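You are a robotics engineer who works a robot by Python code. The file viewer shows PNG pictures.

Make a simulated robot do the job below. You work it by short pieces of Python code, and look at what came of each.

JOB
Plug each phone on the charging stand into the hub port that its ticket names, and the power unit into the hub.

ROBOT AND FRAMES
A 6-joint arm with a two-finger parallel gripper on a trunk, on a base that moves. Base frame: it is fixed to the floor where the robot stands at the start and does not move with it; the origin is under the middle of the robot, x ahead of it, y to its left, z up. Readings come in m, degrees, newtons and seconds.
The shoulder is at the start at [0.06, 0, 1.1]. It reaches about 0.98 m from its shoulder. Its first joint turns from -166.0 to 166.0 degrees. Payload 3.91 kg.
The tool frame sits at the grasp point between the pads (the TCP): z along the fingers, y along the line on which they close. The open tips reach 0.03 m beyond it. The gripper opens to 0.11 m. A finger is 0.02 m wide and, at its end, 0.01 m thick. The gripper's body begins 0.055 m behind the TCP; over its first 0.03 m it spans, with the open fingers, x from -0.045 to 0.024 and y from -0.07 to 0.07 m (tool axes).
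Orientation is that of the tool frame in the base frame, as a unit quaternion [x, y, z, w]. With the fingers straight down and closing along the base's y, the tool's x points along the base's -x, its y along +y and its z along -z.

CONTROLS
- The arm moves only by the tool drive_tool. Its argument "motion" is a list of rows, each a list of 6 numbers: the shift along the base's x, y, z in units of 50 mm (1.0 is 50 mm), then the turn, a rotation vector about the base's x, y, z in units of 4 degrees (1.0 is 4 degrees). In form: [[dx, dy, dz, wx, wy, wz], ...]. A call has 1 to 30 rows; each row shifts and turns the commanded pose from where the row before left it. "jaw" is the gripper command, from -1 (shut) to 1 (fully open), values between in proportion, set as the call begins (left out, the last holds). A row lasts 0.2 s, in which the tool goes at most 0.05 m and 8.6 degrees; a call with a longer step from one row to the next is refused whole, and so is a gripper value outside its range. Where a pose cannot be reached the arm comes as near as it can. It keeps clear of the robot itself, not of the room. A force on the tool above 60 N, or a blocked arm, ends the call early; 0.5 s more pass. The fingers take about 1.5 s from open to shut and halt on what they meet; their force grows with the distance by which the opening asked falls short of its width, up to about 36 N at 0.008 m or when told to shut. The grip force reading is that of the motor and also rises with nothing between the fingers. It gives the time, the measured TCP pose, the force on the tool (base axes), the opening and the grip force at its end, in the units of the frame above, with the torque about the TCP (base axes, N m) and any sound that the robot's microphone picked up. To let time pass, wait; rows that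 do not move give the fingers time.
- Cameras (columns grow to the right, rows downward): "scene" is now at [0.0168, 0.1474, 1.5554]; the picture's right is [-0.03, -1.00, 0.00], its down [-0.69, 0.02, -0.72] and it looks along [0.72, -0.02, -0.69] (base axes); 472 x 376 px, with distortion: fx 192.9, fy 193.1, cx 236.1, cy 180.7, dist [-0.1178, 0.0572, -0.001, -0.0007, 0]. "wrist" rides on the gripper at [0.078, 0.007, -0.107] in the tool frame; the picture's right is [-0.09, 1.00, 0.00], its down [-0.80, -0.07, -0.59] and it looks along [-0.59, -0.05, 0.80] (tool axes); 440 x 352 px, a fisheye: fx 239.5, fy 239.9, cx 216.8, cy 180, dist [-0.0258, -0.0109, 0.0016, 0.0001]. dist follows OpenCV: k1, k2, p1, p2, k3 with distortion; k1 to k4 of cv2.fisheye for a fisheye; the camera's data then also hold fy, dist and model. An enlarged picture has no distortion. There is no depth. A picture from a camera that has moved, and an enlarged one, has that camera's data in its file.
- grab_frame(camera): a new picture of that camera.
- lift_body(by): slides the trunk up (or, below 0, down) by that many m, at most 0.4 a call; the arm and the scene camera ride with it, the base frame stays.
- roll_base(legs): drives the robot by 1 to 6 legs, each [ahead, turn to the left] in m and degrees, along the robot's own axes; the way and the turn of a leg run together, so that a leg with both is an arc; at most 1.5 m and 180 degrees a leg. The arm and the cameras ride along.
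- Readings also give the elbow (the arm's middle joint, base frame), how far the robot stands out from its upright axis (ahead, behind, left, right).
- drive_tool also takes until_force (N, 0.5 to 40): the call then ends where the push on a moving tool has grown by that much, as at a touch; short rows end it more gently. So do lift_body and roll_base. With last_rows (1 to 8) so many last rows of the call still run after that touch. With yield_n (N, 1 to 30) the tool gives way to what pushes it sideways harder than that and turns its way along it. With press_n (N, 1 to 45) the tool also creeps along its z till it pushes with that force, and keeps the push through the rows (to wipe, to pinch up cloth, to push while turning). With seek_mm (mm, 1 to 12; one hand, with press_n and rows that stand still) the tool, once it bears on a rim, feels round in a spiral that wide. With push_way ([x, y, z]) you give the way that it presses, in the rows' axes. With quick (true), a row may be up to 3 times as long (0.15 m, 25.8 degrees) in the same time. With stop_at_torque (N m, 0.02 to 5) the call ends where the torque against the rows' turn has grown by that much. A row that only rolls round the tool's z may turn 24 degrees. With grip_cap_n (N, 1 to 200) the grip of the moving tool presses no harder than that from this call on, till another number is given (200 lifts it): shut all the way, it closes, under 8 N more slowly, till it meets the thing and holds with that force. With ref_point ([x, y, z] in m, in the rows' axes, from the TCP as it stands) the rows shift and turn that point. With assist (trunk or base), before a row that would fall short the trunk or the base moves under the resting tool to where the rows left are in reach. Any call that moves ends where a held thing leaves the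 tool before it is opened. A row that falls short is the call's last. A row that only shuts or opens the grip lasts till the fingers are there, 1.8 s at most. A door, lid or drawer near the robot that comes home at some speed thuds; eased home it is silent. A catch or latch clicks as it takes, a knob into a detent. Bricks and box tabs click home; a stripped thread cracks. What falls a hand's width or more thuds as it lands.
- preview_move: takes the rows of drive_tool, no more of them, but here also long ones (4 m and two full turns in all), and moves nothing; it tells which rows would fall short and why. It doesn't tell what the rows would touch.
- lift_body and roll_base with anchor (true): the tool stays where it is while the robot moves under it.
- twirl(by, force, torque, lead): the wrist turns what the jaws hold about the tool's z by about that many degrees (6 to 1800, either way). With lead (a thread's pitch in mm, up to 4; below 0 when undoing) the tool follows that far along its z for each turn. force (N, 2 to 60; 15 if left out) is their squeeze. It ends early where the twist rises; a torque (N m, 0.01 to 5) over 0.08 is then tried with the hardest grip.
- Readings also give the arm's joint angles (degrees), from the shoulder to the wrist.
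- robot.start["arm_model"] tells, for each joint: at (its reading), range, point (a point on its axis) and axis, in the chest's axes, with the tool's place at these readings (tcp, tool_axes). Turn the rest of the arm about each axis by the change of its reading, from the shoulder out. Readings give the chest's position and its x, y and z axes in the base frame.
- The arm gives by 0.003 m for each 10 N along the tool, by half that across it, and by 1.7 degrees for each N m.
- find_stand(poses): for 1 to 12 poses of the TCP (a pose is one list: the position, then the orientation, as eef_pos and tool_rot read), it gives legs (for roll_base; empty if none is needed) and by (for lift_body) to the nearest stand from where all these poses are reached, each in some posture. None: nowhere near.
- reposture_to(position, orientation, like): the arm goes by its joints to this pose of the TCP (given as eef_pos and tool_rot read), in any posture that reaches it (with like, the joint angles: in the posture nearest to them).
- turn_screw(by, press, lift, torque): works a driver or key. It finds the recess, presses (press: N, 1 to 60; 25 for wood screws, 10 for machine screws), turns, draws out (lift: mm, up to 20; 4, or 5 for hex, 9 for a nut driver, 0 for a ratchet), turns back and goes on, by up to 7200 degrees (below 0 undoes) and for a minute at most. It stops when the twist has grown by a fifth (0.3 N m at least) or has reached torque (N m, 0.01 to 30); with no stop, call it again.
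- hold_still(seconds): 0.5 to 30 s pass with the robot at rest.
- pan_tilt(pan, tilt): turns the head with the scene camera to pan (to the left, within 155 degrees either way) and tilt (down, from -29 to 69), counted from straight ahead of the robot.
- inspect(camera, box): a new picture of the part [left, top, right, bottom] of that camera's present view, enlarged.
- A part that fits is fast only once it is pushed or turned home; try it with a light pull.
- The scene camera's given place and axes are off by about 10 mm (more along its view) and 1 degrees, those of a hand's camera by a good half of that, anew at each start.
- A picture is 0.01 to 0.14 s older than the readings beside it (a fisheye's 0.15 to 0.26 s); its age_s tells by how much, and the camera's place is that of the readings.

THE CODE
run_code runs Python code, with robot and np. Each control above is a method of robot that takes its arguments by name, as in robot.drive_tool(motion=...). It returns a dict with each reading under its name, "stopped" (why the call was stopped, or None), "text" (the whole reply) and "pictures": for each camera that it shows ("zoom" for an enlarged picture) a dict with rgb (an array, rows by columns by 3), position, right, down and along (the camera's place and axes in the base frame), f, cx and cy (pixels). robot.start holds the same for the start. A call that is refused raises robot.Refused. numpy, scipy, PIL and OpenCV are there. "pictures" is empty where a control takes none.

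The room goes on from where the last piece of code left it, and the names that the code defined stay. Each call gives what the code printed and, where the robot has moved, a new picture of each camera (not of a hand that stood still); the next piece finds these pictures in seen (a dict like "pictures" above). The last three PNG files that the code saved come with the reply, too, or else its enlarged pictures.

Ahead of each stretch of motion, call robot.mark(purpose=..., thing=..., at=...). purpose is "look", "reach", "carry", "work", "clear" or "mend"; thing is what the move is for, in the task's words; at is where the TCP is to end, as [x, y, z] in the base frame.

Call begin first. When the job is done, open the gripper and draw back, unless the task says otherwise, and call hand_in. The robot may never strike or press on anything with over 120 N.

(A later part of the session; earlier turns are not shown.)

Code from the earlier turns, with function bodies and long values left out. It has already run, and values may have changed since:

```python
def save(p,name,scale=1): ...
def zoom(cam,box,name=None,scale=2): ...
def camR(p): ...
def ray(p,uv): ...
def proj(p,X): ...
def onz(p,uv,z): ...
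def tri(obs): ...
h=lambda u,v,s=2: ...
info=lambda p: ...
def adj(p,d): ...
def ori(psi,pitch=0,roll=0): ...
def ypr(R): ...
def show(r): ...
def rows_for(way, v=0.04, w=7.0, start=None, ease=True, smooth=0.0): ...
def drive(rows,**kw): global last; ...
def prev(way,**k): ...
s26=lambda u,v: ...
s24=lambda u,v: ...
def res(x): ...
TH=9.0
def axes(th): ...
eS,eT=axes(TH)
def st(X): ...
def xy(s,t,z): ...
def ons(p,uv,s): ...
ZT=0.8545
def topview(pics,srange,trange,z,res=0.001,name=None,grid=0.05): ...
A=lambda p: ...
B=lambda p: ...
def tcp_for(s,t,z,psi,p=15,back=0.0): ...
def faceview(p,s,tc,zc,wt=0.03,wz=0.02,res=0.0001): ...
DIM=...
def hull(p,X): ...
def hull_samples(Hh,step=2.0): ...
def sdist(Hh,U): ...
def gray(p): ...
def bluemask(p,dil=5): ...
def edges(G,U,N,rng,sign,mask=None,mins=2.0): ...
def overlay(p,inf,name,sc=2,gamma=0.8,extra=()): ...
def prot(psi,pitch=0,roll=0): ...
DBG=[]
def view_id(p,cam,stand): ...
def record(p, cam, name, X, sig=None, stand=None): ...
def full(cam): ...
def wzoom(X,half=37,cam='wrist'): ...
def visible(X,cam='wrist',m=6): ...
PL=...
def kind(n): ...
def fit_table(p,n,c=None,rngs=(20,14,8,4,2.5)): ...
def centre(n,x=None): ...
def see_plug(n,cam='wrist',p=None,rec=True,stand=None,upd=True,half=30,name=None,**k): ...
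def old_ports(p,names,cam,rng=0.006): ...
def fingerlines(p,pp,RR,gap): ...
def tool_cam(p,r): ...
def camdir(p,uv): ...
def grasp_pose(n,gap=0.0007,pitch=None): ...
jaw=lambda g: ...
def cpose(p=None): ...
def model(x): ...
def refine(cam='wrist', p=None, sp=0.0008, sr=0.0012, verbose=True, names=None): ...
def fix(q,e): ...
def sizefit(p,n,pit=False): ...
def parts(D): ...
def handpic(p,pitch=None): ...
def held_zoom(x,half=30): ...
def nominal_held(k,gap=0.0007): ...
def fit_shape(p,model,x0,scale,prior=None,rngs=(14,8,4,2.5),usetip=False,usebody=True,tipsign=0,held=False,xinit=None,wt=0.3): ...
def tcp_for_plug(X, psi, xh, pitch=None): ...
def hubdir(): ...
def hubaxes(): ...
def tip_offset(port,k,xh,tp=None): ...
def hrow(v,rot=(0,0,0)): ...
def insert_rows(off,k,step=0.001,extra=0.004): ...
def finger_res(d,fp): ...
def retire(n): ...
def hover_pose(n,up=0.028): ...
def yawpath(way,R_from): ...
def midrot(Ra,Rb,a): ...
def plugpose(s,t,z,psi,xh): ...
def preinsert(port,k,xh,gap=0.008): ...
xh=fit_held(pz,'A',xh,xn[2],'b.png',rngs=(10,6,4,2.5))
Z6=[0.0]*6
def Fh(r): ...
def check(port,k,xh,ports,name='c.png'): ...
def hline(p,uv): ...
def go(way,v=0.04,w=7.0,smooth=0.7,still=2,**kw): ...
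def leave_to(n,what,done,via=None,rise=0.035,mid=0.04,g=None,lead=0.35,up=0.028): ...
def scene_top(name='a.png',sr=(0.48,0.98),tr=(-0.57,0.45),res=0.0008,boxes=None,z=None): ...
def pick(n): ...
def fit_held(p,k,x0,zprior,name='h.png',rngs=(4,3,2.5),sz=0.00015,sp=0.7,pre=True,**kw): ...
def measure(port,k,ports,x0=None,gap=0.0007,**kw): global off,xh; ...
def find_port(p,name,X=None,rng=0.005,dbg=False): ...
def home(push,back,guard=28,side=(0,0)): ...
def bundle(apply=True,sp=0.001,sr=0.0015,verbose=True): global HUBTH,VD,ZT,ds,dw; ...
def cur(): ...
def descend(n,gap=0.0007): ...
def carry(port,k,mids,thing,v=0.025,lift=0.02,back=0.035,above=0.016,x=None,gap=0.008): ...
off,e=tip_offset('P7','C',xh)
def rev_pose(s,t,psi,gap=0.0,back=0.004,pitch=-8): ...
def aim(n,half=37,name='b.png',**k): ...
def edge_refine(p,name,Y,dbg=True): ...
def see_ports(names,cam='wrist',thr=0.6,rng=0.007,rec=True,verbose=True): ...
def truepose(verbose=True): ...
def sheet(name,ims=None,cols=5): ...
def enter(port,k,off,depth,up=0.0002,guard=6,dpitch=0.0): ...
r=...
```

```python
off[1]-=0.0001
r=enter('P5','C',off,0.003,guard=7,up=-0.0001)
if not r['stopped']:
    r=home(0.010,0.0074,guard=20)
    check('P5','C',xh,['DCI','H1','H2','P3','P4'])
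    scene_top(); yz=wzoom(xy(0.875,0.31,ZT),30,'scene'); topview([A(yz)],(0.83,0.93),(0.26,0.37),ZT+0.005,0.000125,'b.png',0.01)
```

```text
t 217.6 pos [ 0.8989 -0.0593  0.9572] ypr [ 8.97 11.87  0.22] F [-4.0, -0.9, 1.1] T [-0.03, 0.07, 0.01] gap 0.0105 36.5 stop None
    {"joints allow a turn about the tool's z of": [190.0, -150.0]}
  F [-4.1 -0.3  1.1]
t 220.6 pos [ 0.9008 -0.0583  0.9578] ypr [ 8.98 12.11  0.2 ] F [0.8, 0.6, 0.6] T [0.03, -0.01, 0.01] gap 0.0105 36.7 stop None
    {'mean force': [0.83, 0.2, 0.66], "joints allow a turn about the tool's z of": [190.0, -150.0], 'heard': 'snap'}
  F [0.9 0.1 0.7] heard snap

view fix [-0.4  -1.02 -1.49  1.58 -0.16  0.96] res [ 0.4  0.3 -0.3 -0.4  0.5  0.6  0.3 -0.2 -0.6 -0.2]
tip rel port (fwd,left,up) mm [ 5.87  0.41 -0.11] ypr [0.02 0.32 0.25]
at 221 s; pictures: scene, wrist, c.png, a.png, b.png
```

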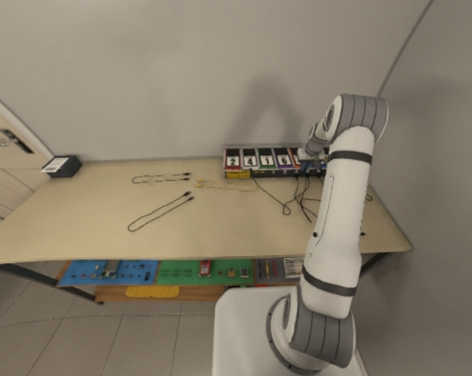

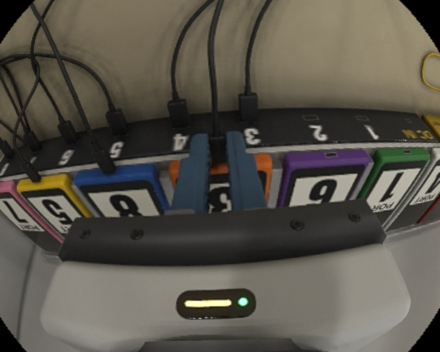

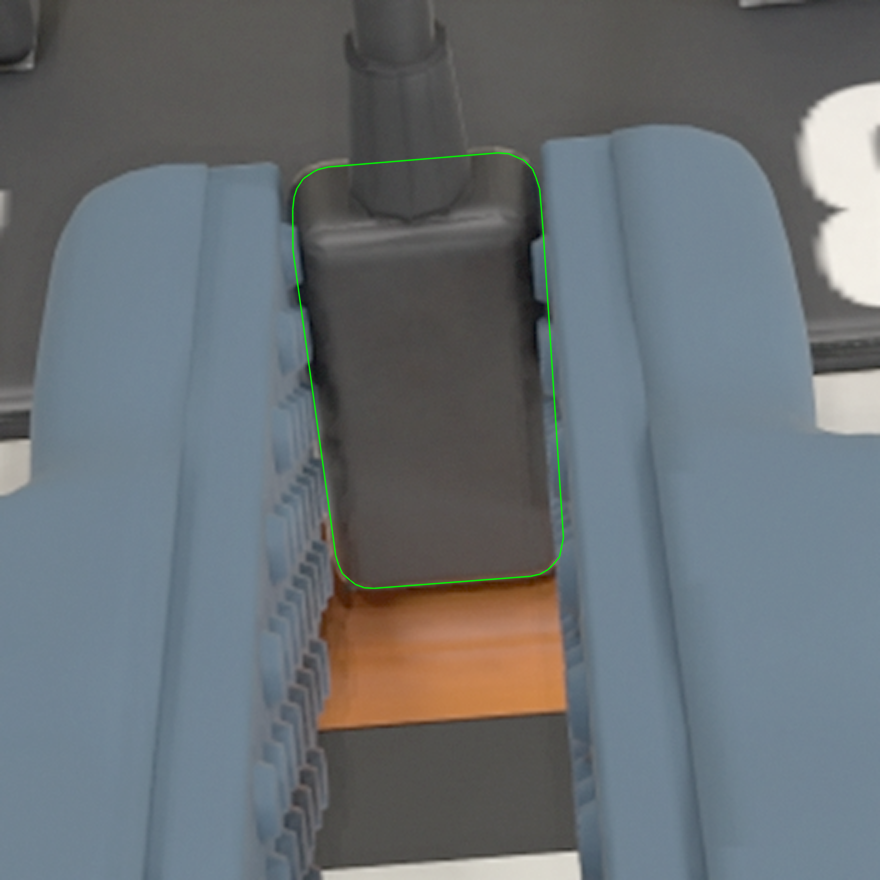

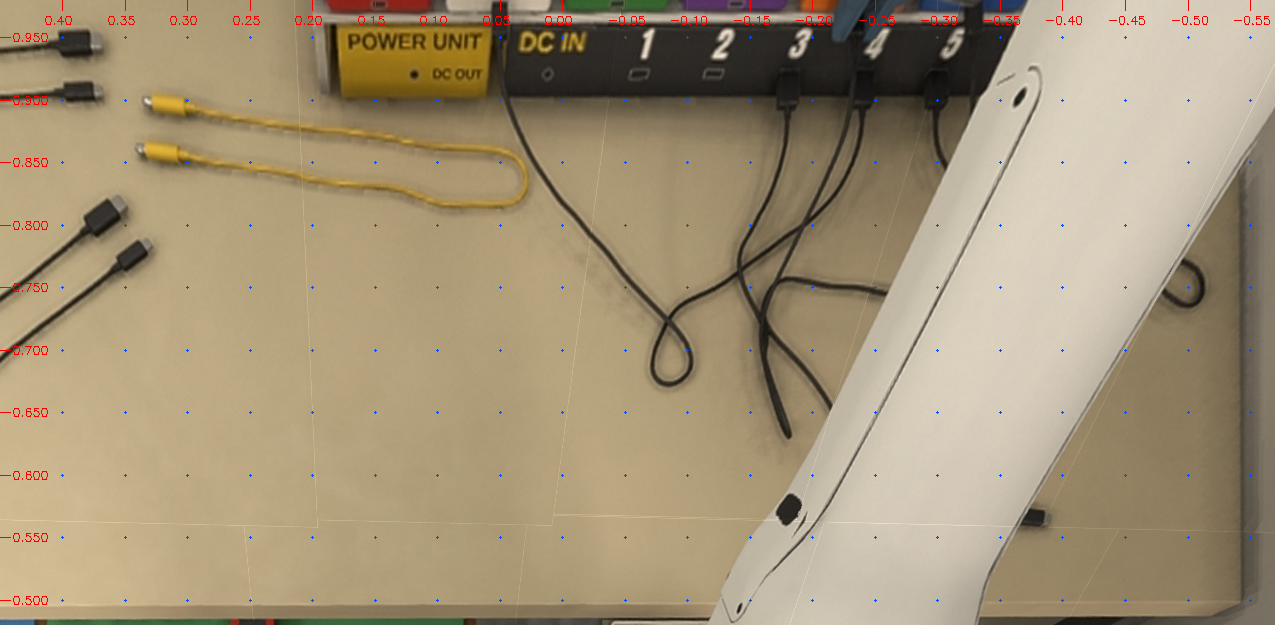

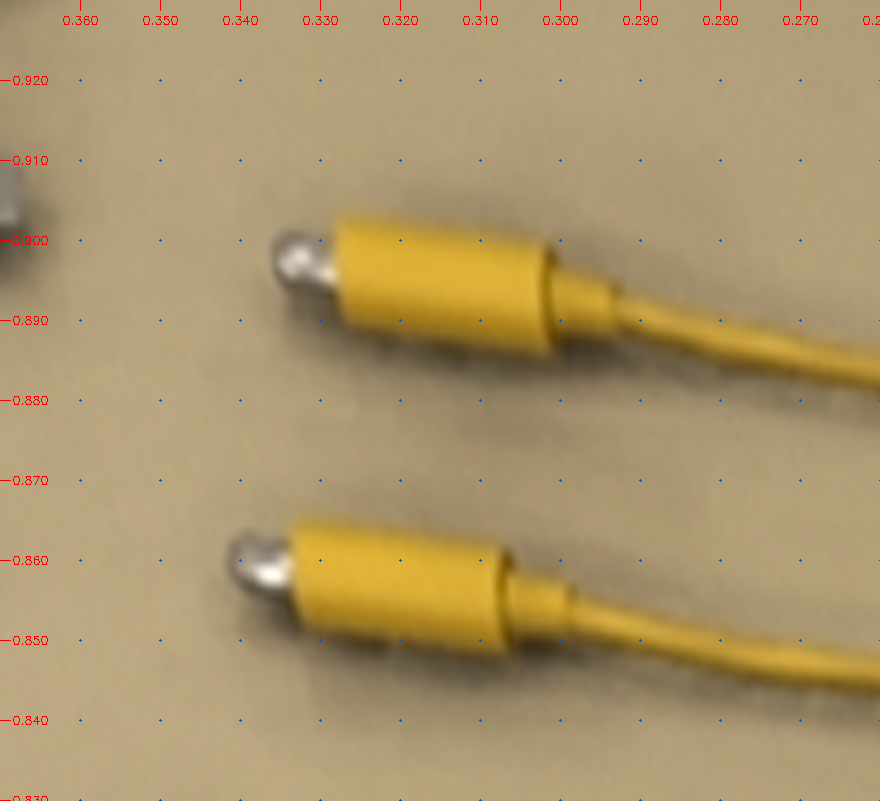

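```python
PL['Y1']=(0.8565,0.320,82); PL['Y2']=(0.8945,0.3145,82)
r=leave_to('Y1','plug of the yellow power lead, for DC IN','small plug in the orange phone',rise=0.03,mid=0.09,lead=0.5)
if r:
    pz=wzoom(centre('Y1'),37); D0=DIM['Y']; q=B(pz)
    def model(x):
        D=dict(D0,L=x[3],W=x[4],T=x[4],l=x[5],w=x[6],c=x[7]); R=prot(TH+x[2]); return xy(x[0],x[1],ZT+D['W']/2)+R.apply([D['L']/2,0,0]),R,D
    x,inf=fit_shape(q,model,[*PL['Y1'],0.026,0.010,0.0085,0.0055,0.001],[1e-3,1e-3,2]+[1e-3]*5,rngs=(20,14,8,4,2.5),usetip=False,prior=[1,1,100,2e-3,1e-3,1e-3,1e-3,1e-3])
    print(x[:3],x[3:]*1000,inf['n'],inf['med']); overlay(q,inf,'b.png',2,0.8)
```

```text
t 221.4 pos [ 0.9009 -0.0583  0.9574] ypr [ 8.97 12.01  0.33] F [0.2, 0.6, -0.6] T [0.02, 0.01, 0.01] gap 0.0222 0.0 stop None
    {'mean force': [0.4, 0.25, 0.2], "joints allow a turn about the tool's z of": [190.0, -150.0]}
t 225.3 pos [0.7976 0.4349 0.9204] ypr [91.08 11.93 -0.19] F [0.2, 0.7, 0.3] T [0.0, 0.03, 0.0] gap 0.0222 0.1 stop None
    {'mean force': [0.02, 0.17, 0.22], "joints allow a turn about the tool's z of": [230.0, -100.0]}
[-25.5, 52.0, 0.0, 75.6, 13.5, 46.4, -64.9]
[ 0.8564  0.3192 81.6469] [26.3673  9.8394  8.5     5.5     1.    ] 197 0.09
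at 225 s; pictures: scene, wrist, b.png
```

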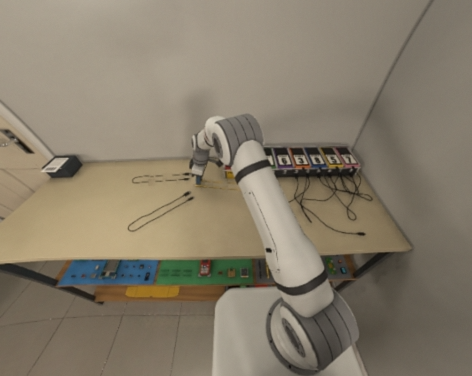

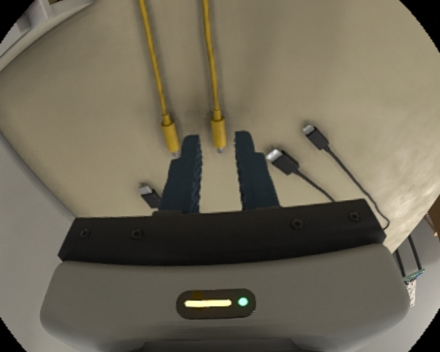

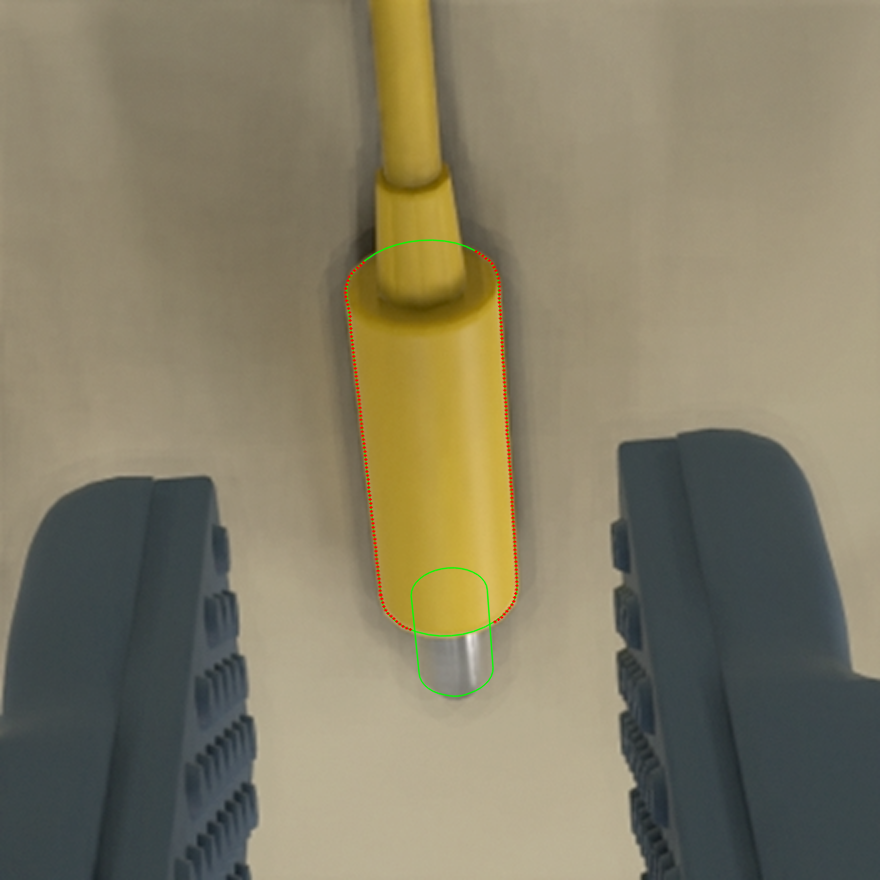

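```python
DIM['Y'].update(L=0.0262,W=0.00988,T=0.010,r=0.0002,l=0.0087,w=0.0055,c=0.001)
PL['Y1']=tuple(x[:3]); PITCH=7.0
r=pick('Y1')
if 0.0075<r['finger_gap']<0.0105:
    xn=nominal_held('Y'); pp,RR=cur(); tp,tR=preinsert('DCI','Y',xn,0.010); tp=tp+[0,0,pp[2]-(0.8601+0.005-xn[2])]
    way=[(pp+[0,0,0.025],RR),plugpose(0.79,0.22,0.92,45,xn),plugpose(0.78,0.05,0.935,5,xn),plugpose(0.84,0.002,0.93,0,xn),(tp-hubdir()*0.008+[0,0,0.022]-eT*0.006,tR),(tp,tR)]
    robot.mark(purpose='carry',thing='power plug to DC IN of the hub',at=[float(v) for v in tp])
    r=go(way,v=0.025,w=8.0)
    measure('DCI','Y',['DCO','DCI','H1','H2','P1','P3','P4'])
```

```text
t 228.8 pos [0.7969 0.4448 0.8913] ypr [90.79  7.05  0.36] F [0.2, 0.5, 0.2] T [-0.02, 0.01, 0.01] gap 0.0222 0.0 stop None
    {"joints allow a turn about the tool's z of": [230.0, -110.0], 'a touch in row 13; it went on from row 17': ''}
height over touch (mm): cam 0.92 reading -0.18
t 229.6 pos [0.7971 0.4449 0.891 ] ypr [90.79  7.05  0.36] F [0.7, 0.5, -0.5] T [0.02, 0.01, 0.01] gap 0.0086 36.3 stop None
    {'mean force': [0.15, -0.04, -0.11], "joints allow a turn about the tool's z of": [230.0, -110.0]}
t 234.3 pos [0.851  0.1497 0.9072] ypr [ 9.09  7.   -0.21] F [-0.5, 0.5, 1.4] T [0.02, 0.02, 0.01] gap 0.0086 35.8 stop None
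    {'mean force': [0.26, 0.24, -0.5], "joints allow a turn about the tool's z of": [160.0, -170.0]}
DCO [0.01 0.08] 0.98; H1 [-0.03 -0.05] 0.89; H2 [0.01 0.02] 0.91; P1 [ 0.03 -0.  ] 0.96; P4 [ 0.04 -0.01] 0.76; 
held [ 18.7   -0.03 -26.69] [ 0.   -0.02 -0.  ] 28 0.31
view fix [-0.47 -0.28  0.47 -1.71 -0.22  0.13] res [-0.2 -0.6  0.6  0.5 -0.1 -0.3 -0.   0.3 -0.5  0.1]
tip rel port (fwd,left,up) mm [-10.39  -0.4    0.25] ypr [ 0.05 -0.16 -0.26]
at 234 s; pictures: scene, wrist, a.png, b.png
```

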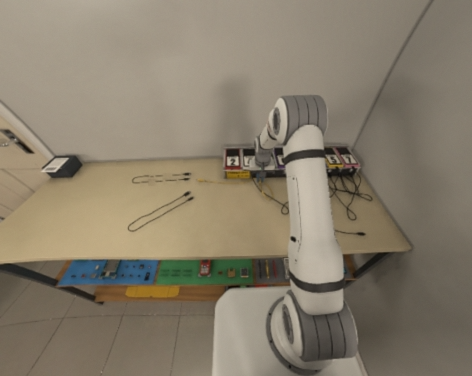

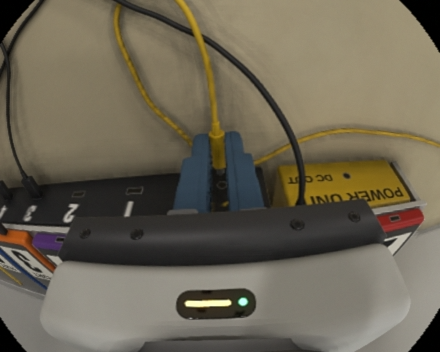

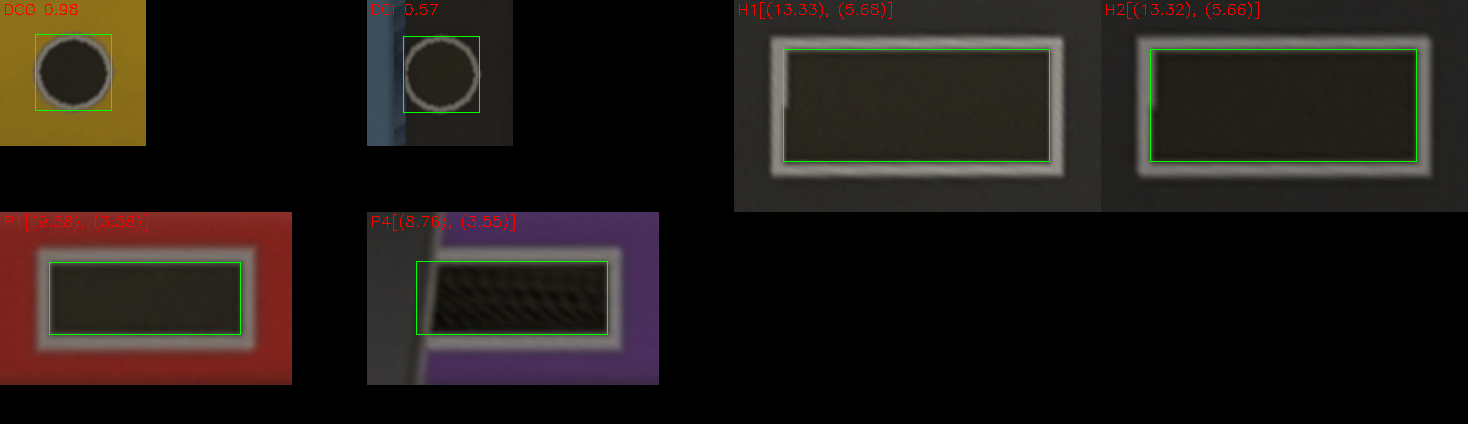

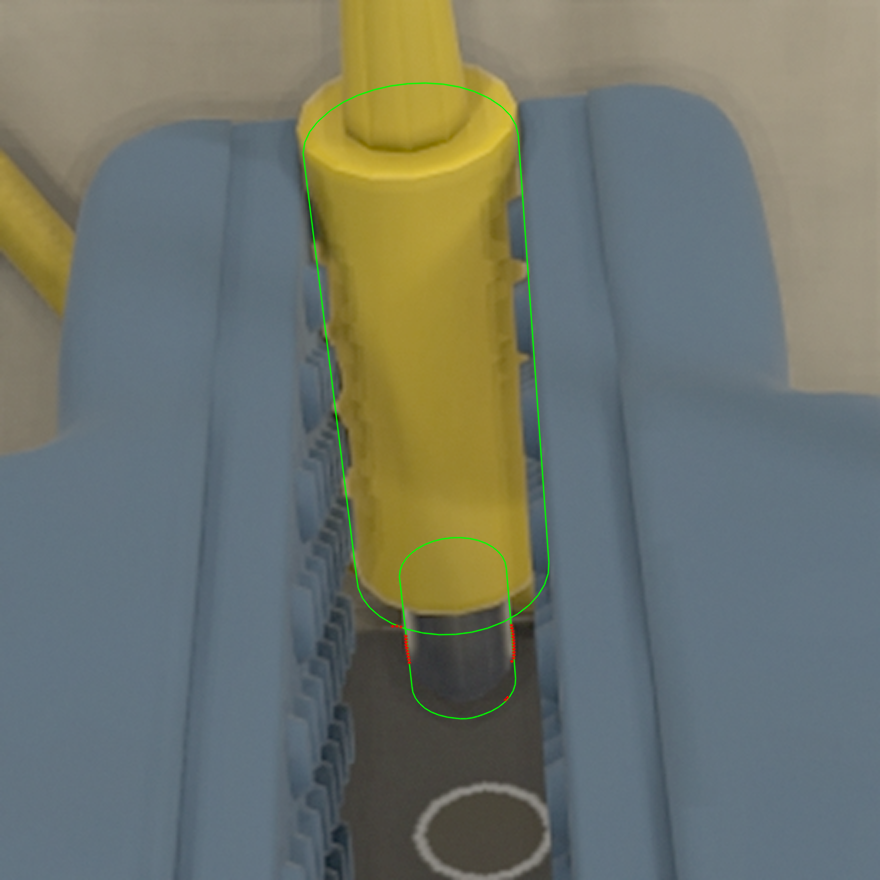

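```python
x0=xh.copy(); x0[0]-=0.0015
pz=held_zoom(x0); xh=fit_held(pz,'Y',x0,nominal_held('Y')[2],'b.png',pre=False,rngs=(8,5,3,2.5),sp=1.5)
off,e=tip_offset('DCI','Y',xh)
```

```text
held [ 17.27  -0.03 -26.69] [-0.01  0.11 -0.  ] 88 0.36
view fix [-0.47 -0.28  0.47 -1.71 -0.22  0.13] res [-0.2 -0.6  0.6  0.5 -0.1 -0.3 -0.   0.3 -0.5  0.1]
tip rel port (fwd,left,up) mm [-11.82  -0.4    0.28] ypr [ 0.04 -0.02 -0.26]
at 234 s; pictures: b.png
```

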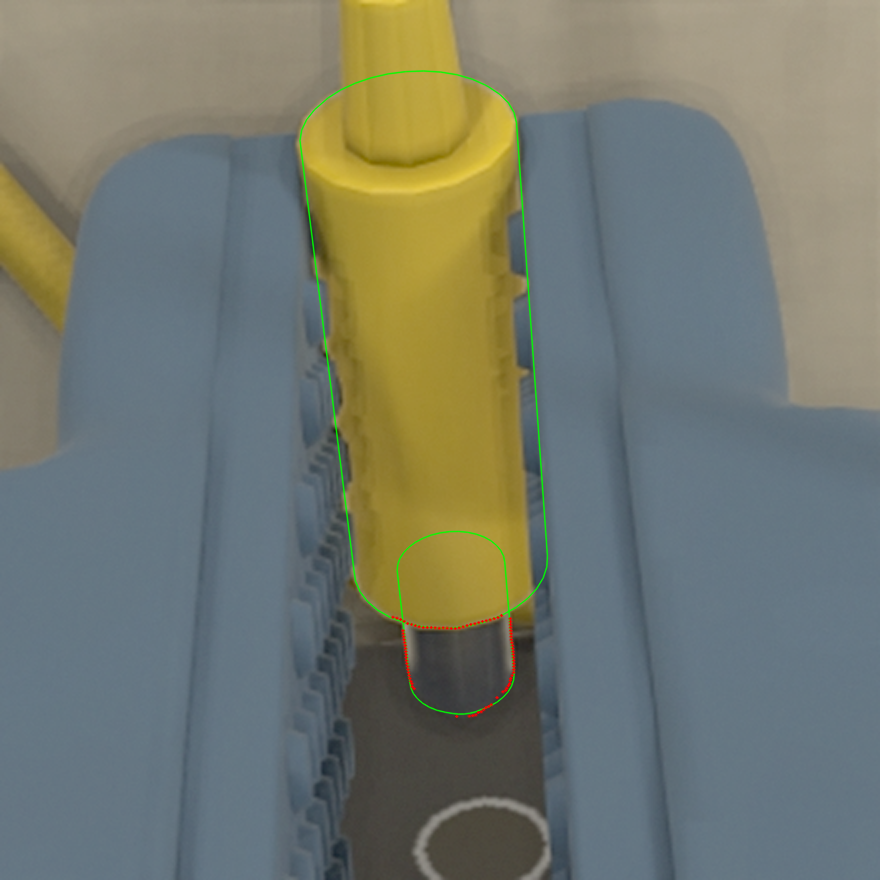

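```python
r=enter('DCI','Y',off,0.004,guard=8,up=-0.0002)
if not r['stopped']:
    r=home(0.011,0.0074)
check('DCI','Y',xh,['DCO','H1','H2','P1','P4'])
scene_top()
```

```text
t 236.4 pos [0.8657 0.153  0.9061] ypr [ 8.98  6.66 -0.18] F [-4.6, -0.7, 1.0] T [0.01, 0.12, 0.01] gap 0.0085 36.3 stop None
    {"joints allow a turn about the tool's z of": [160.0, -170.0]}
  F [-4.7  0.   1. ]
t 239.6 pos [0.8716 0.1536 0.907 ] ypr [ 9.21  6.99 -0.33] F [2.4, 0.2, -0.2] T [0.03, -0.09, 0.0] gap 0.0085 35.5 stop None
    {'mean force': [1.63, 0.04, 0.53], "joints allow a turn about the tool's z of": [160.0, -170.0], 'heard': 'snap'}
  F [ 1.6 -0.2  0.5] heard snap

view fix [-0.84 -0.62 -0.76  0.41 -0.68  1.27] res [-0.3 -0.4  0.2  0.3  0.4  0.2  0.3  0.2 -0.5 -0.3]
tip rel port (fwd,left,up) mm [ 9.41 -0.01  0.  ] ypr [ 0.04  0.21 -0.21]
at 240 s; pictures: scene, wrist, c.png, a.png
```

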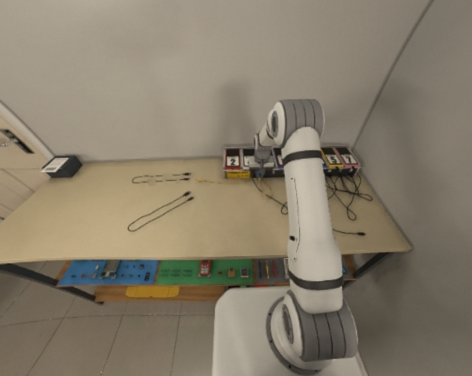

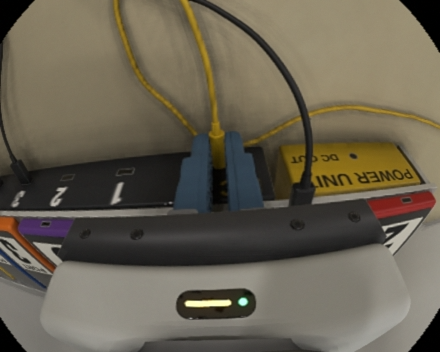

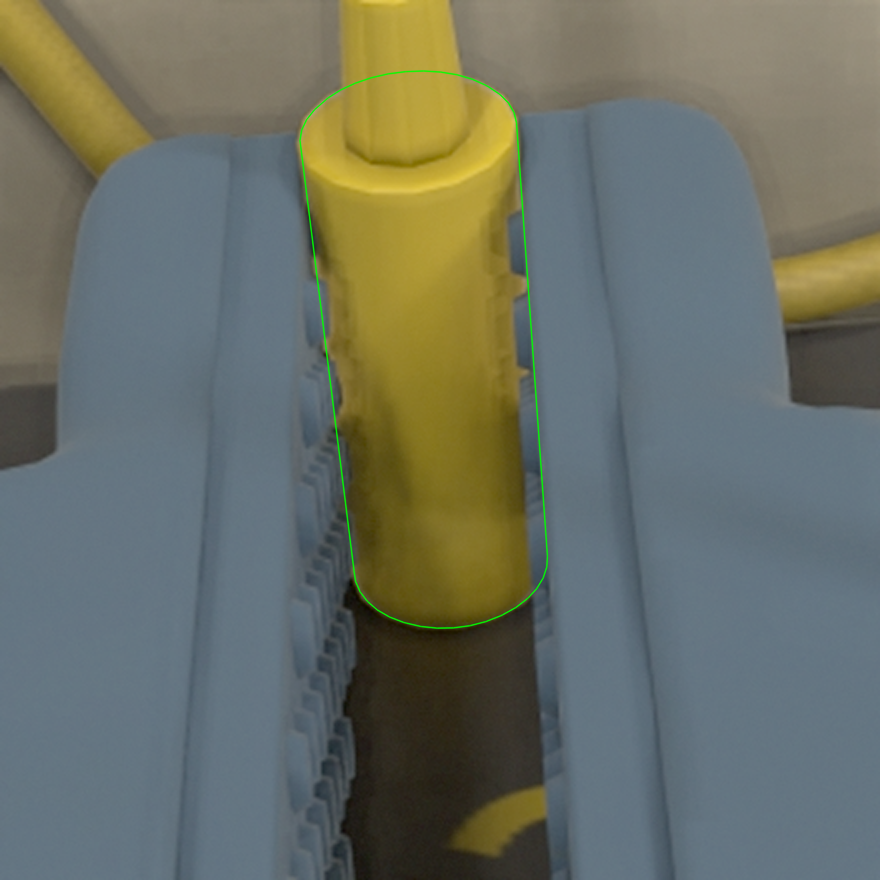

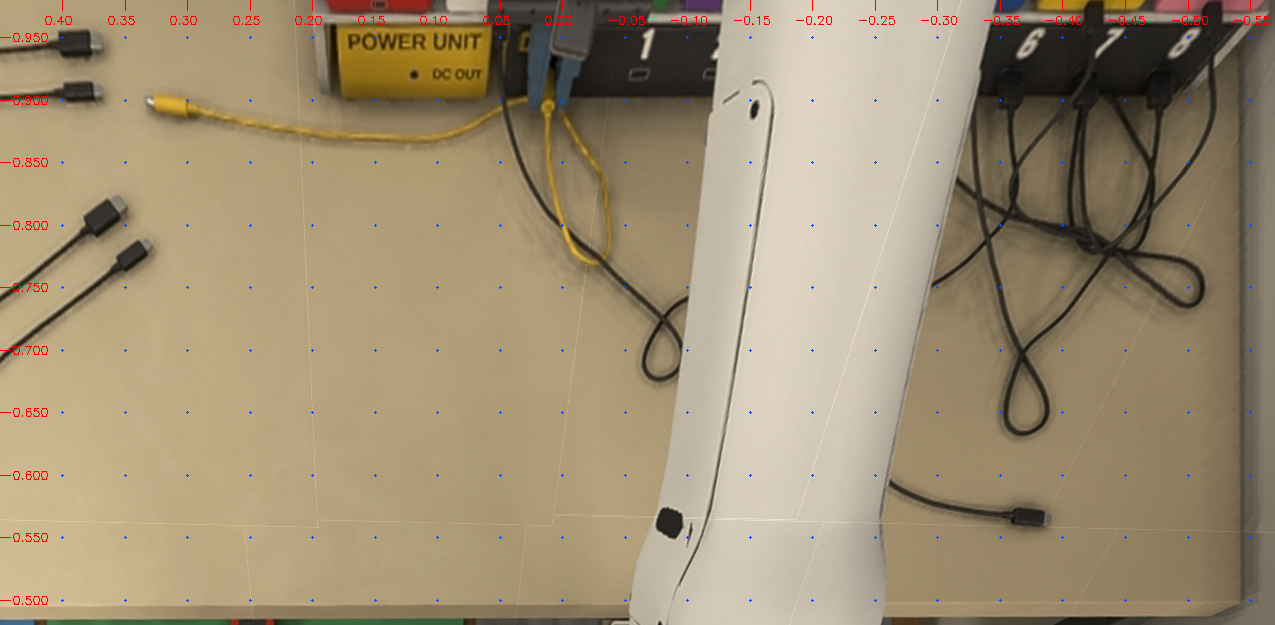

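```python
x=see_plug('Y2','scene',half=30,rec=False,upd=False,rngs=(10,8,4,2.5)); PL['Y2']=tuple(x); DBG.clear()
pp,RR=cur(); hv,hR=hover_pose('Y2'); p1=pp+[0,0,0.07]-hubdir()*0.02
way=[(p1,RR),((p1+hv)/2+[0,0,0.04]-hubdir()*0.025,midrot(RR,hR,0.45)),(hv,hR)]
prev(way)
robot.mark(purpose='clear',thing='power plug in DC IN',at=[float(v) for v in p1])
r=drive([Z6],jaw=jaw(0.020))
robot.mark(purpose='reach',thing='other plug of the yellow power lead, for DC OUT',at=[float(v) for v in grasp_pose('Y2')[0]])
r=go(way,w=8.0)
aim('Y2')
```

```text
Y2 [ 0.8942  0.3134 80.5027] 33 0.24
every row is in reach
t 240.4 pos [0.8701 0.1541 0.9062] ypr [ 9.21  6.99 -0.33] F [0.2, -0.2, -0.2] T [0.05, 0.0, -0.01] gap 0.0201 0.0 stop None
    {'mean force': [1.06, 0.22, 0.38], "joints allow a turn about the tool's z of": [160.0, -170.0]}
t 243.9 pos [0.8336 0.4385 0.9208] ypr [89.37  6.81 -0.29] F [0.0, -0.8, -1.3] T [0.02, 0.02, 0.02] gap 0.0201 0.1 stop None
    {'mean force': [0.46, 0.05, 0.17], "joints allow a turn about the tool's z of": [230.0, -110.0]}
Y2 [ 0.893   0.3101 80.3123] 206 0.36
at 244 s; pictures: scene, wrist, b.png
```

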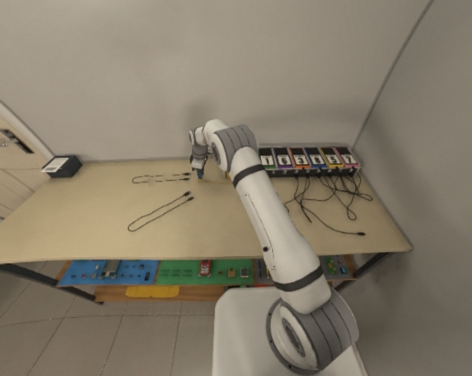

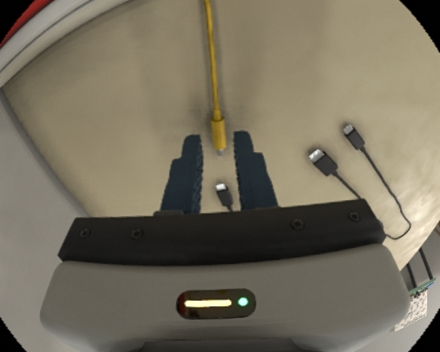

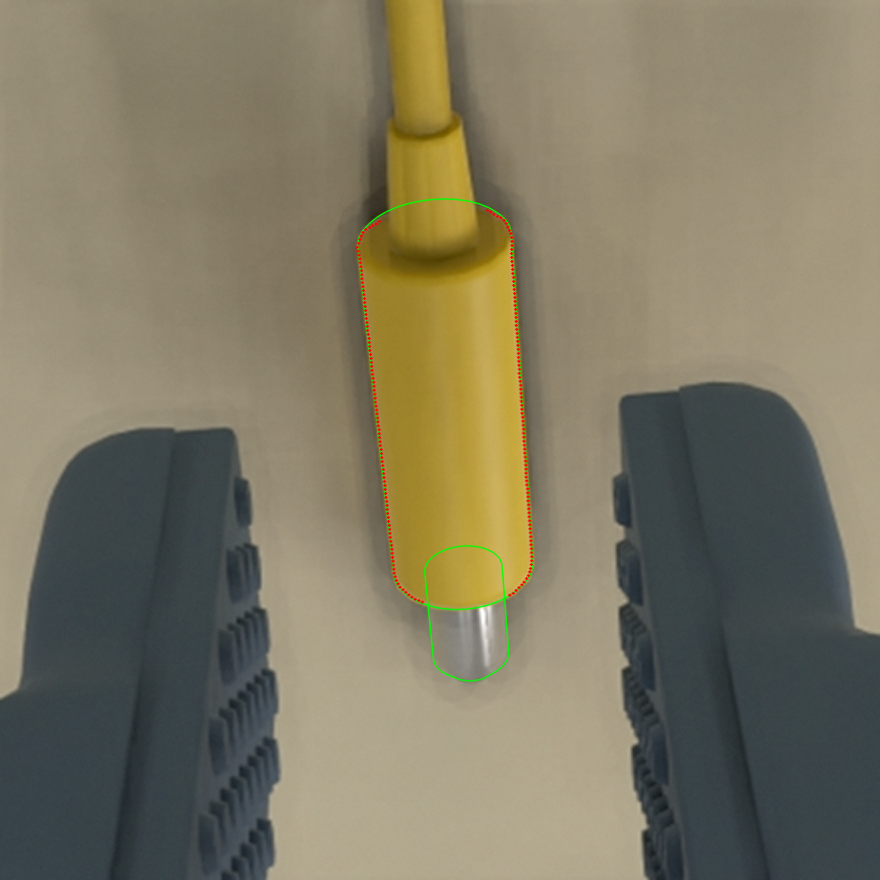

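```python
r=pick('Y2')
if 0.0075<r['finger_gap']<0.0105:
    r=carry('DCO','Y',[(0.845,0.25,0.895,45),(0.825,0.15,0.90,5)],'power plug to DC OUT of the power unit',gap=0.010,back=0.022,above=0.01)
    DBG.clear(); see_ports(['DCO','H1','H2','P1','P3','P4']); sheet('a.png'); DBG.clear()
    x0=nominal_held('Y'); pz=held_zoom(x0); xh=fit_held(pz,'Y',x0,x0[2],'b.png',pre=False,rngs=(20,12,8,5,3,2.5),sp=1.0)
    off,e=tip_offset('DCO','Y',xh)
```

```text
t 247.5 pos [0.8341 0.442  0.8919] ypr [89.25  7.05  0.29] F [0.0, -0.6, 0.4] T [0.01, -0.03, -0.01] gap 0.0201 0.1 stop None
    {"joints allow a turn about the tool's z of": [230.0, -110.0], 'a touch in row 13; it went on from row 17': ''}
height over touch (mm): cam 1.11 reading 0.42
t 248.3 pos [0.835  0.4423 0.8918] ypr [89.33  7.05  0.28] F [-0.5, 0.5, 0.0] T [0.01, 0.0, 0.0] gap 0.0084 36.1 stop None
    {'mean force': [-0.04, -0.05, 0.04], "joints allow a turn about the tool's z of": [230.0, -110.0]}
t 251.8 pos [0.8365 0.2524 0.9086] ypr [8.73 7.02 0.04] F [-1.3, -0.4, -0.1] T [0.02, 0.0, -0.01] gap 0.0084 36.0 stop None
    {'mean force': [0.61, -0.06, -0.27], "joints allow a turn about the tool's z of": [150.0, -180.0]}
DCO [-0.1  0.2] 0.71; H1 [0.08 0.09] 0.92; H2 [0.09 0.04] 0.92; P3 [0.02 0.05] 0.89; 
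held [ 18.92   0.02 -26.7 ] [ 0.02 -0.31 -0.  ] 101 0.38
view fix [-0.73  1.12  0.65 -1.06  0.12  0.38] res [ 0.  -0.1 -0.1 -0.  -0.1  0.1  0.2  0. ]
tip rel port (fwd,left,up) mm [-9.25 -0.22  0.96] ypr [-0.15 -0.16 -0.04]
at 252 s; pictures: scene, wrist, a.png, b.png
```

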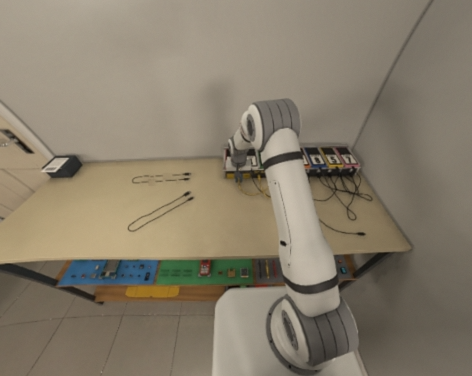

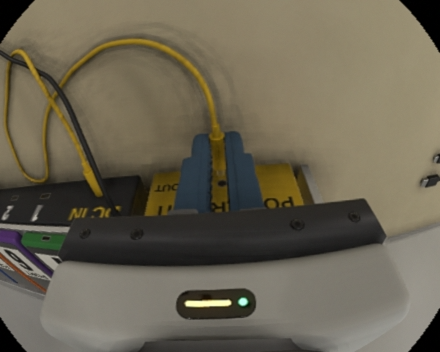

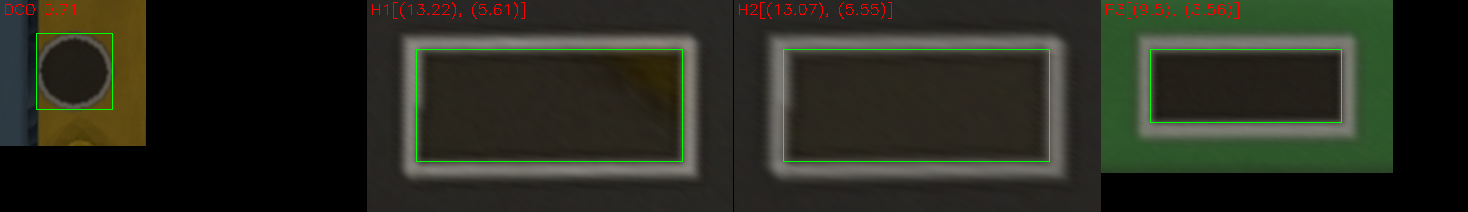

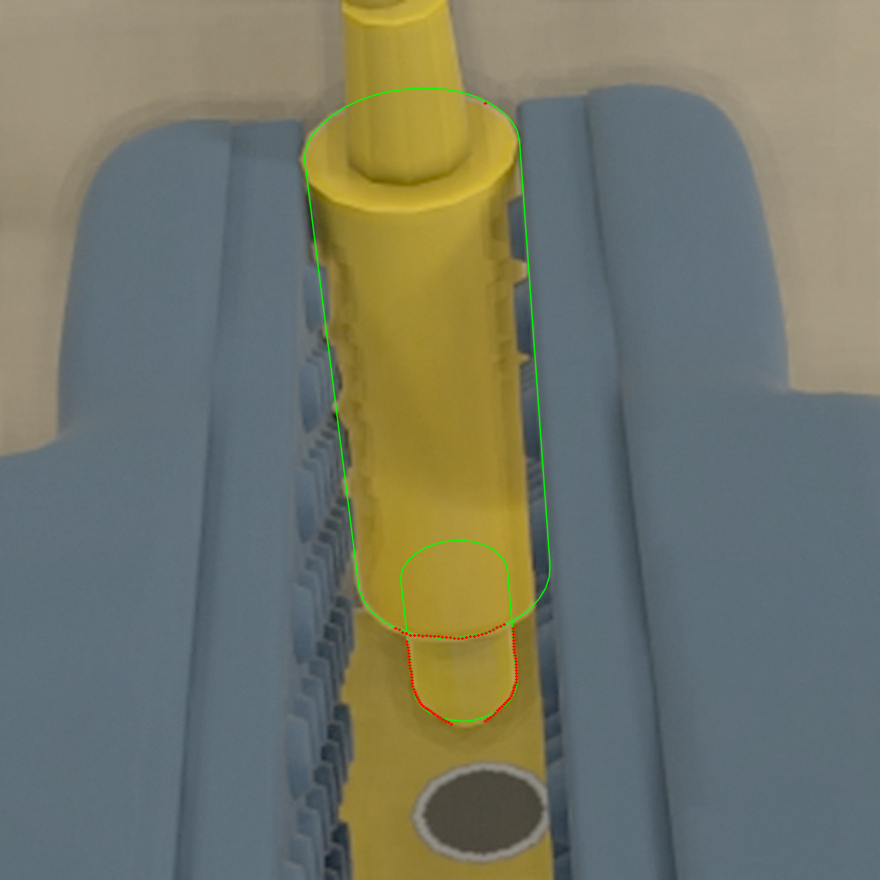

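```python
r=enter('DCO','Y',off,0.004,guard=8,up=0.0)
if not r['stopped']:
    r=home(0.011,0.0074)
check('DCO','Y',xh,['H1','H2','P3','P4'])
scene_top(tr=(-0.35,0.70))
```

```text
t 253.6 pos [0.8436 0.2547 0.9065] ypr [ 8.86  7.24 -0.1 ] F [0.7, 0.1, 1.1] T [-0.01, -0.04, -0.01] gap 0.0084 35.3 stop stopped in row 6: the force on the tool changed by as much as was asked; the commanded pose now lies on the row's line, as far along as the tool got
    {"joints allow a turn about the tool's z of": [150.0, -180.0], 'stopped in row 6': "the force on the tool changed by as much as was asked; the commanded pose now lies on the row's line, as far along as the tool got"}
  F [ 0.7 -0.   1.1]

view fix [-0.31 -0.45 -0.34 -1.21 -0.19 -0.29] res [ 0.1  0.1 -0.4  0.1  0.2 -0.2]
tip rel port (fwd,left,up) mm [ 0.18 -0.13 -0.06] ypr [-0.19 -0.12  0.02]
at 254 s; pictures: scene, wrist, c.png, a.png
```

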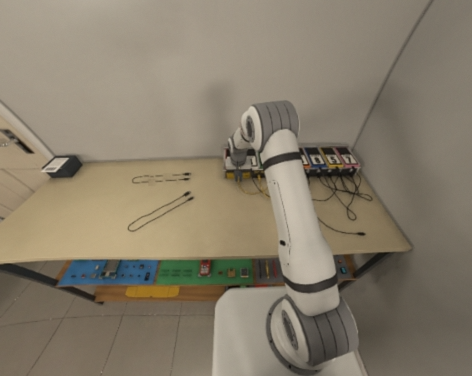

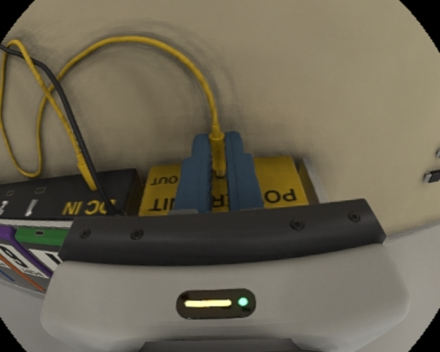

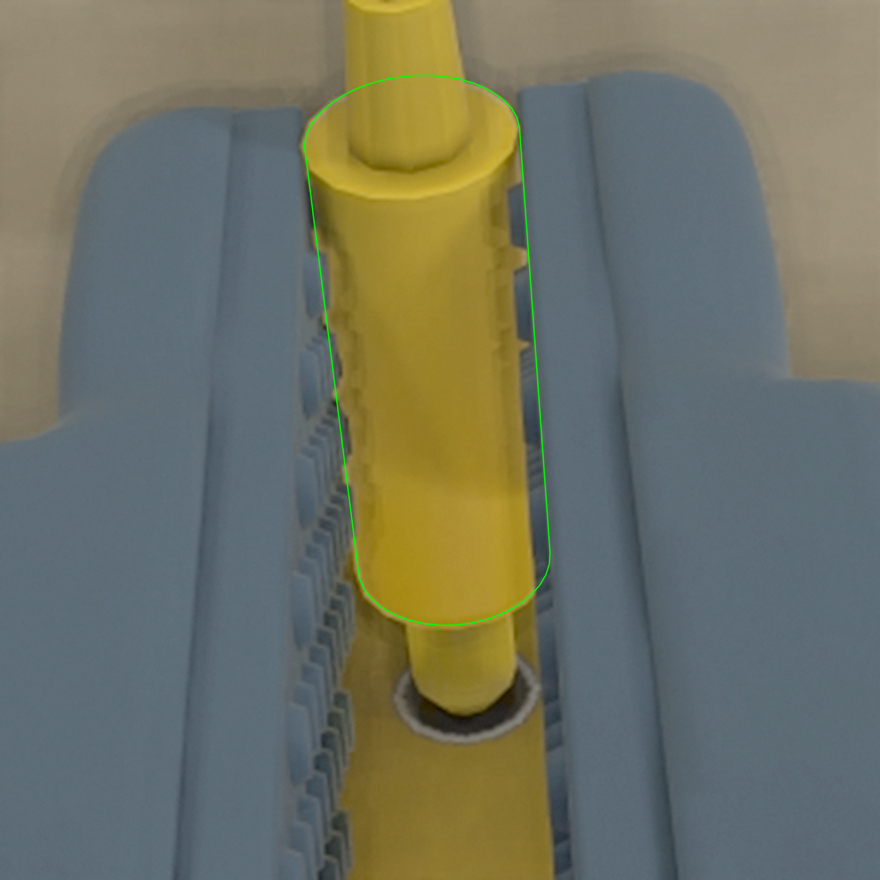

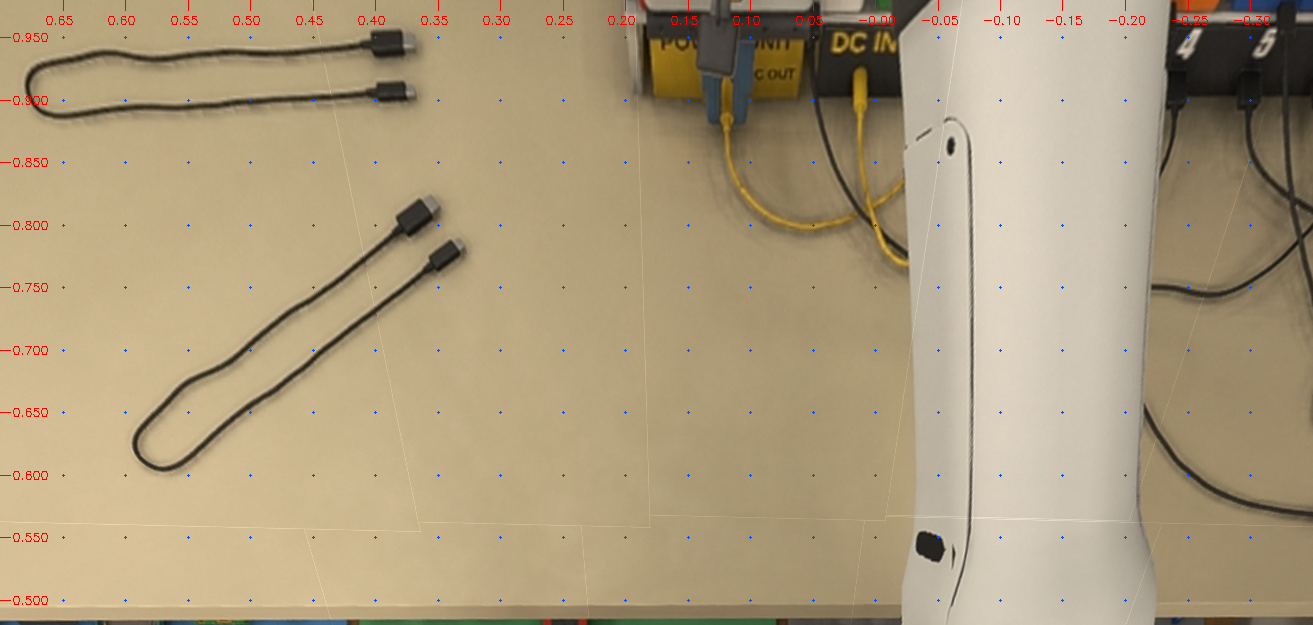

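```python
r=drive([hrow([0.0006,0.0001,0.0001])]+[hrow([0.0008,0,0])]*4,until_force=11); print(Fh(r))
if not r['stopped']:
    r=home(0.011,0.0074)
check('DCO','Y',xh,['H1','H2','P3','P4'])
```

```text
t 254.8 pos [0.8473 0.2561 0.9059] ypr [8.73 6.91 0.05] F [-3.7, -0.7, 1.2] T [-0.05, 0.07, -0.02] gap 0.0084 35.7 stop None
    {"joints allow a turn about the tool's z of": [150.0, -180.0]}
[-3.8 -0.1  1.2]
t 257.9 pos [0.8536 0.2569 0.9063] ypr [8.96 7.37 0.11] F [3.2, 2.4, -1.0] T [0.04, -0.07, 0.08] gap 0.0084 35.5 stop None
    {'mean force': [2.39, 3.06, -0.61], "joints allow a turn about the tool's z of": [150.0, -180.0], 'heard': 'snap'}
  F [ 2.8  2.6 -0.6] heard snap

view fix [-1.08 -1.12 -0.17 -0.74  0.44 -0.71] res [-0.3 -0.   0.2 -0. ]
tip rel port (fwd,left,up) mm [9.26 0.05 0.08] ypr [-0.05  0.06  0.17]
at 258 s; pictures: scene, wrist, c.png
```

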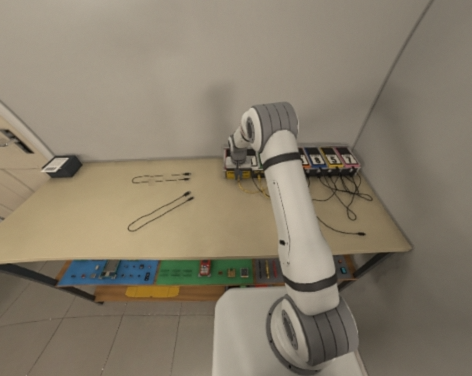

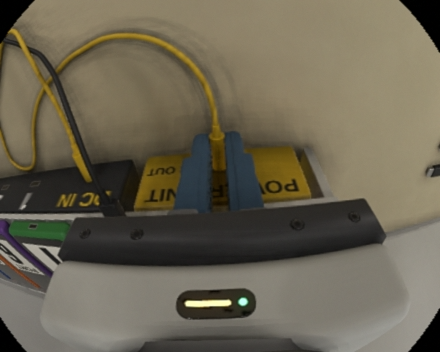

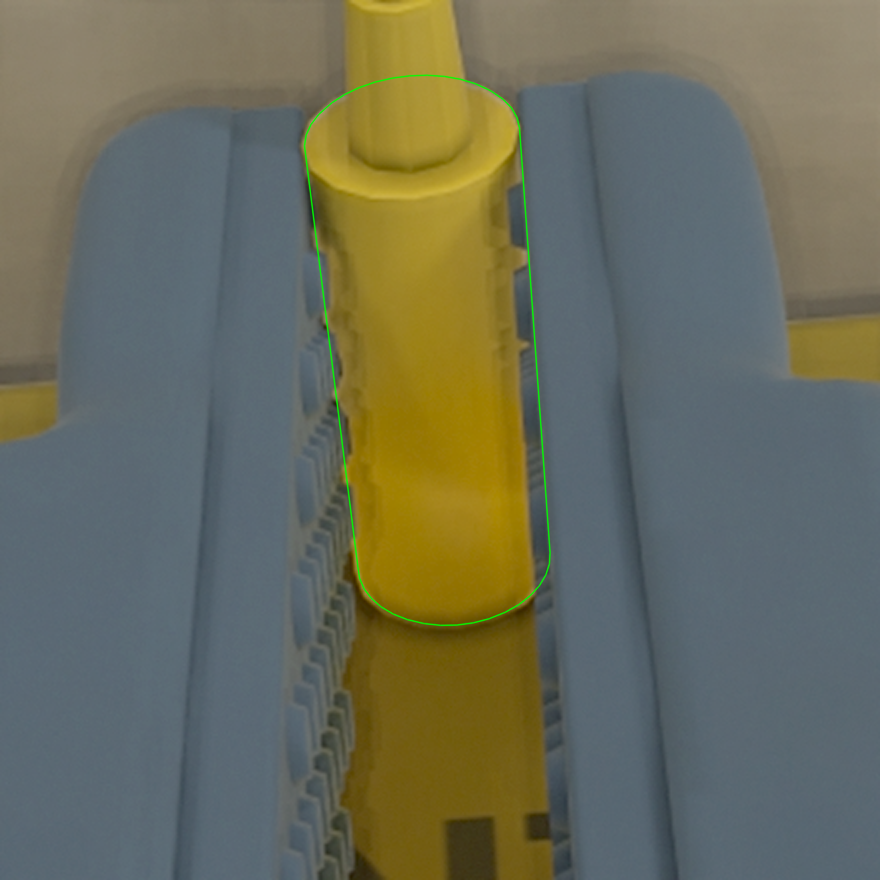

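```python
PITCH=12.0; retire('K7A'); retire('K7C'); print(PL['K7A'])
pp,RR=cur(); hv,hR=hover_pose('K7A'); p1=pp+[0,0,0.03]-hubdir()*0.015
way=[(p1,RR),((p1+hv)/2+[0,0,0.015]-hubdir()*0.01,midrot(RR,hR,0.5)),(hv,hR)]
prev(way)
robot.mark(purpose='clear',thing='power plug in DC OUT',at=[float(v) for v in p1])
r=drive([Z6],jaw=jaw(0.028))
robot.mark(purpose='reach',thing='large plug of the lead for hub port 1',at=[float(v) for v in grasp_pose('K7A')[0]])
r=go(way,w=8.0)
aim('K7A'); scene_top(tr=(-0.35,0.70))
```

```text
(np.float64(0.8045329759849881), np.float64(0.36876614491322535), np.float64(-52.868413326322354))
every row is in reach
t 259.1 pos [0.8536 0.2569 0.9066] ypr [8.83 7.26 0.24] F [-0.1, -0.3, -0.4] T [-0.01, 0.04, -0.03] gap 0.0287 0.1 stop None
    {'mean force': [-0.05, -0.11, -0.75], "joints allow a turn about the tool's z of": [150.0, -180.0]}
t 261.7 pos [0.7272 0.4988 0.9205] ypr [-44.13  11.51  -0.29] F [0.6, 0.1, -0.6] T [-0.01, -0.01, -0.04] gap 0.0287 0.0 stop None
    {'mean force': [-0.23, 0.31, 0.19], "joints allow a turn about the tool's z of": [70.0, -270.0]}
K7A [  0.8049   0.3685 -52.754 ] 204 0.49
at 262 s; pictures: scene, wrist, b.png, a.png
```

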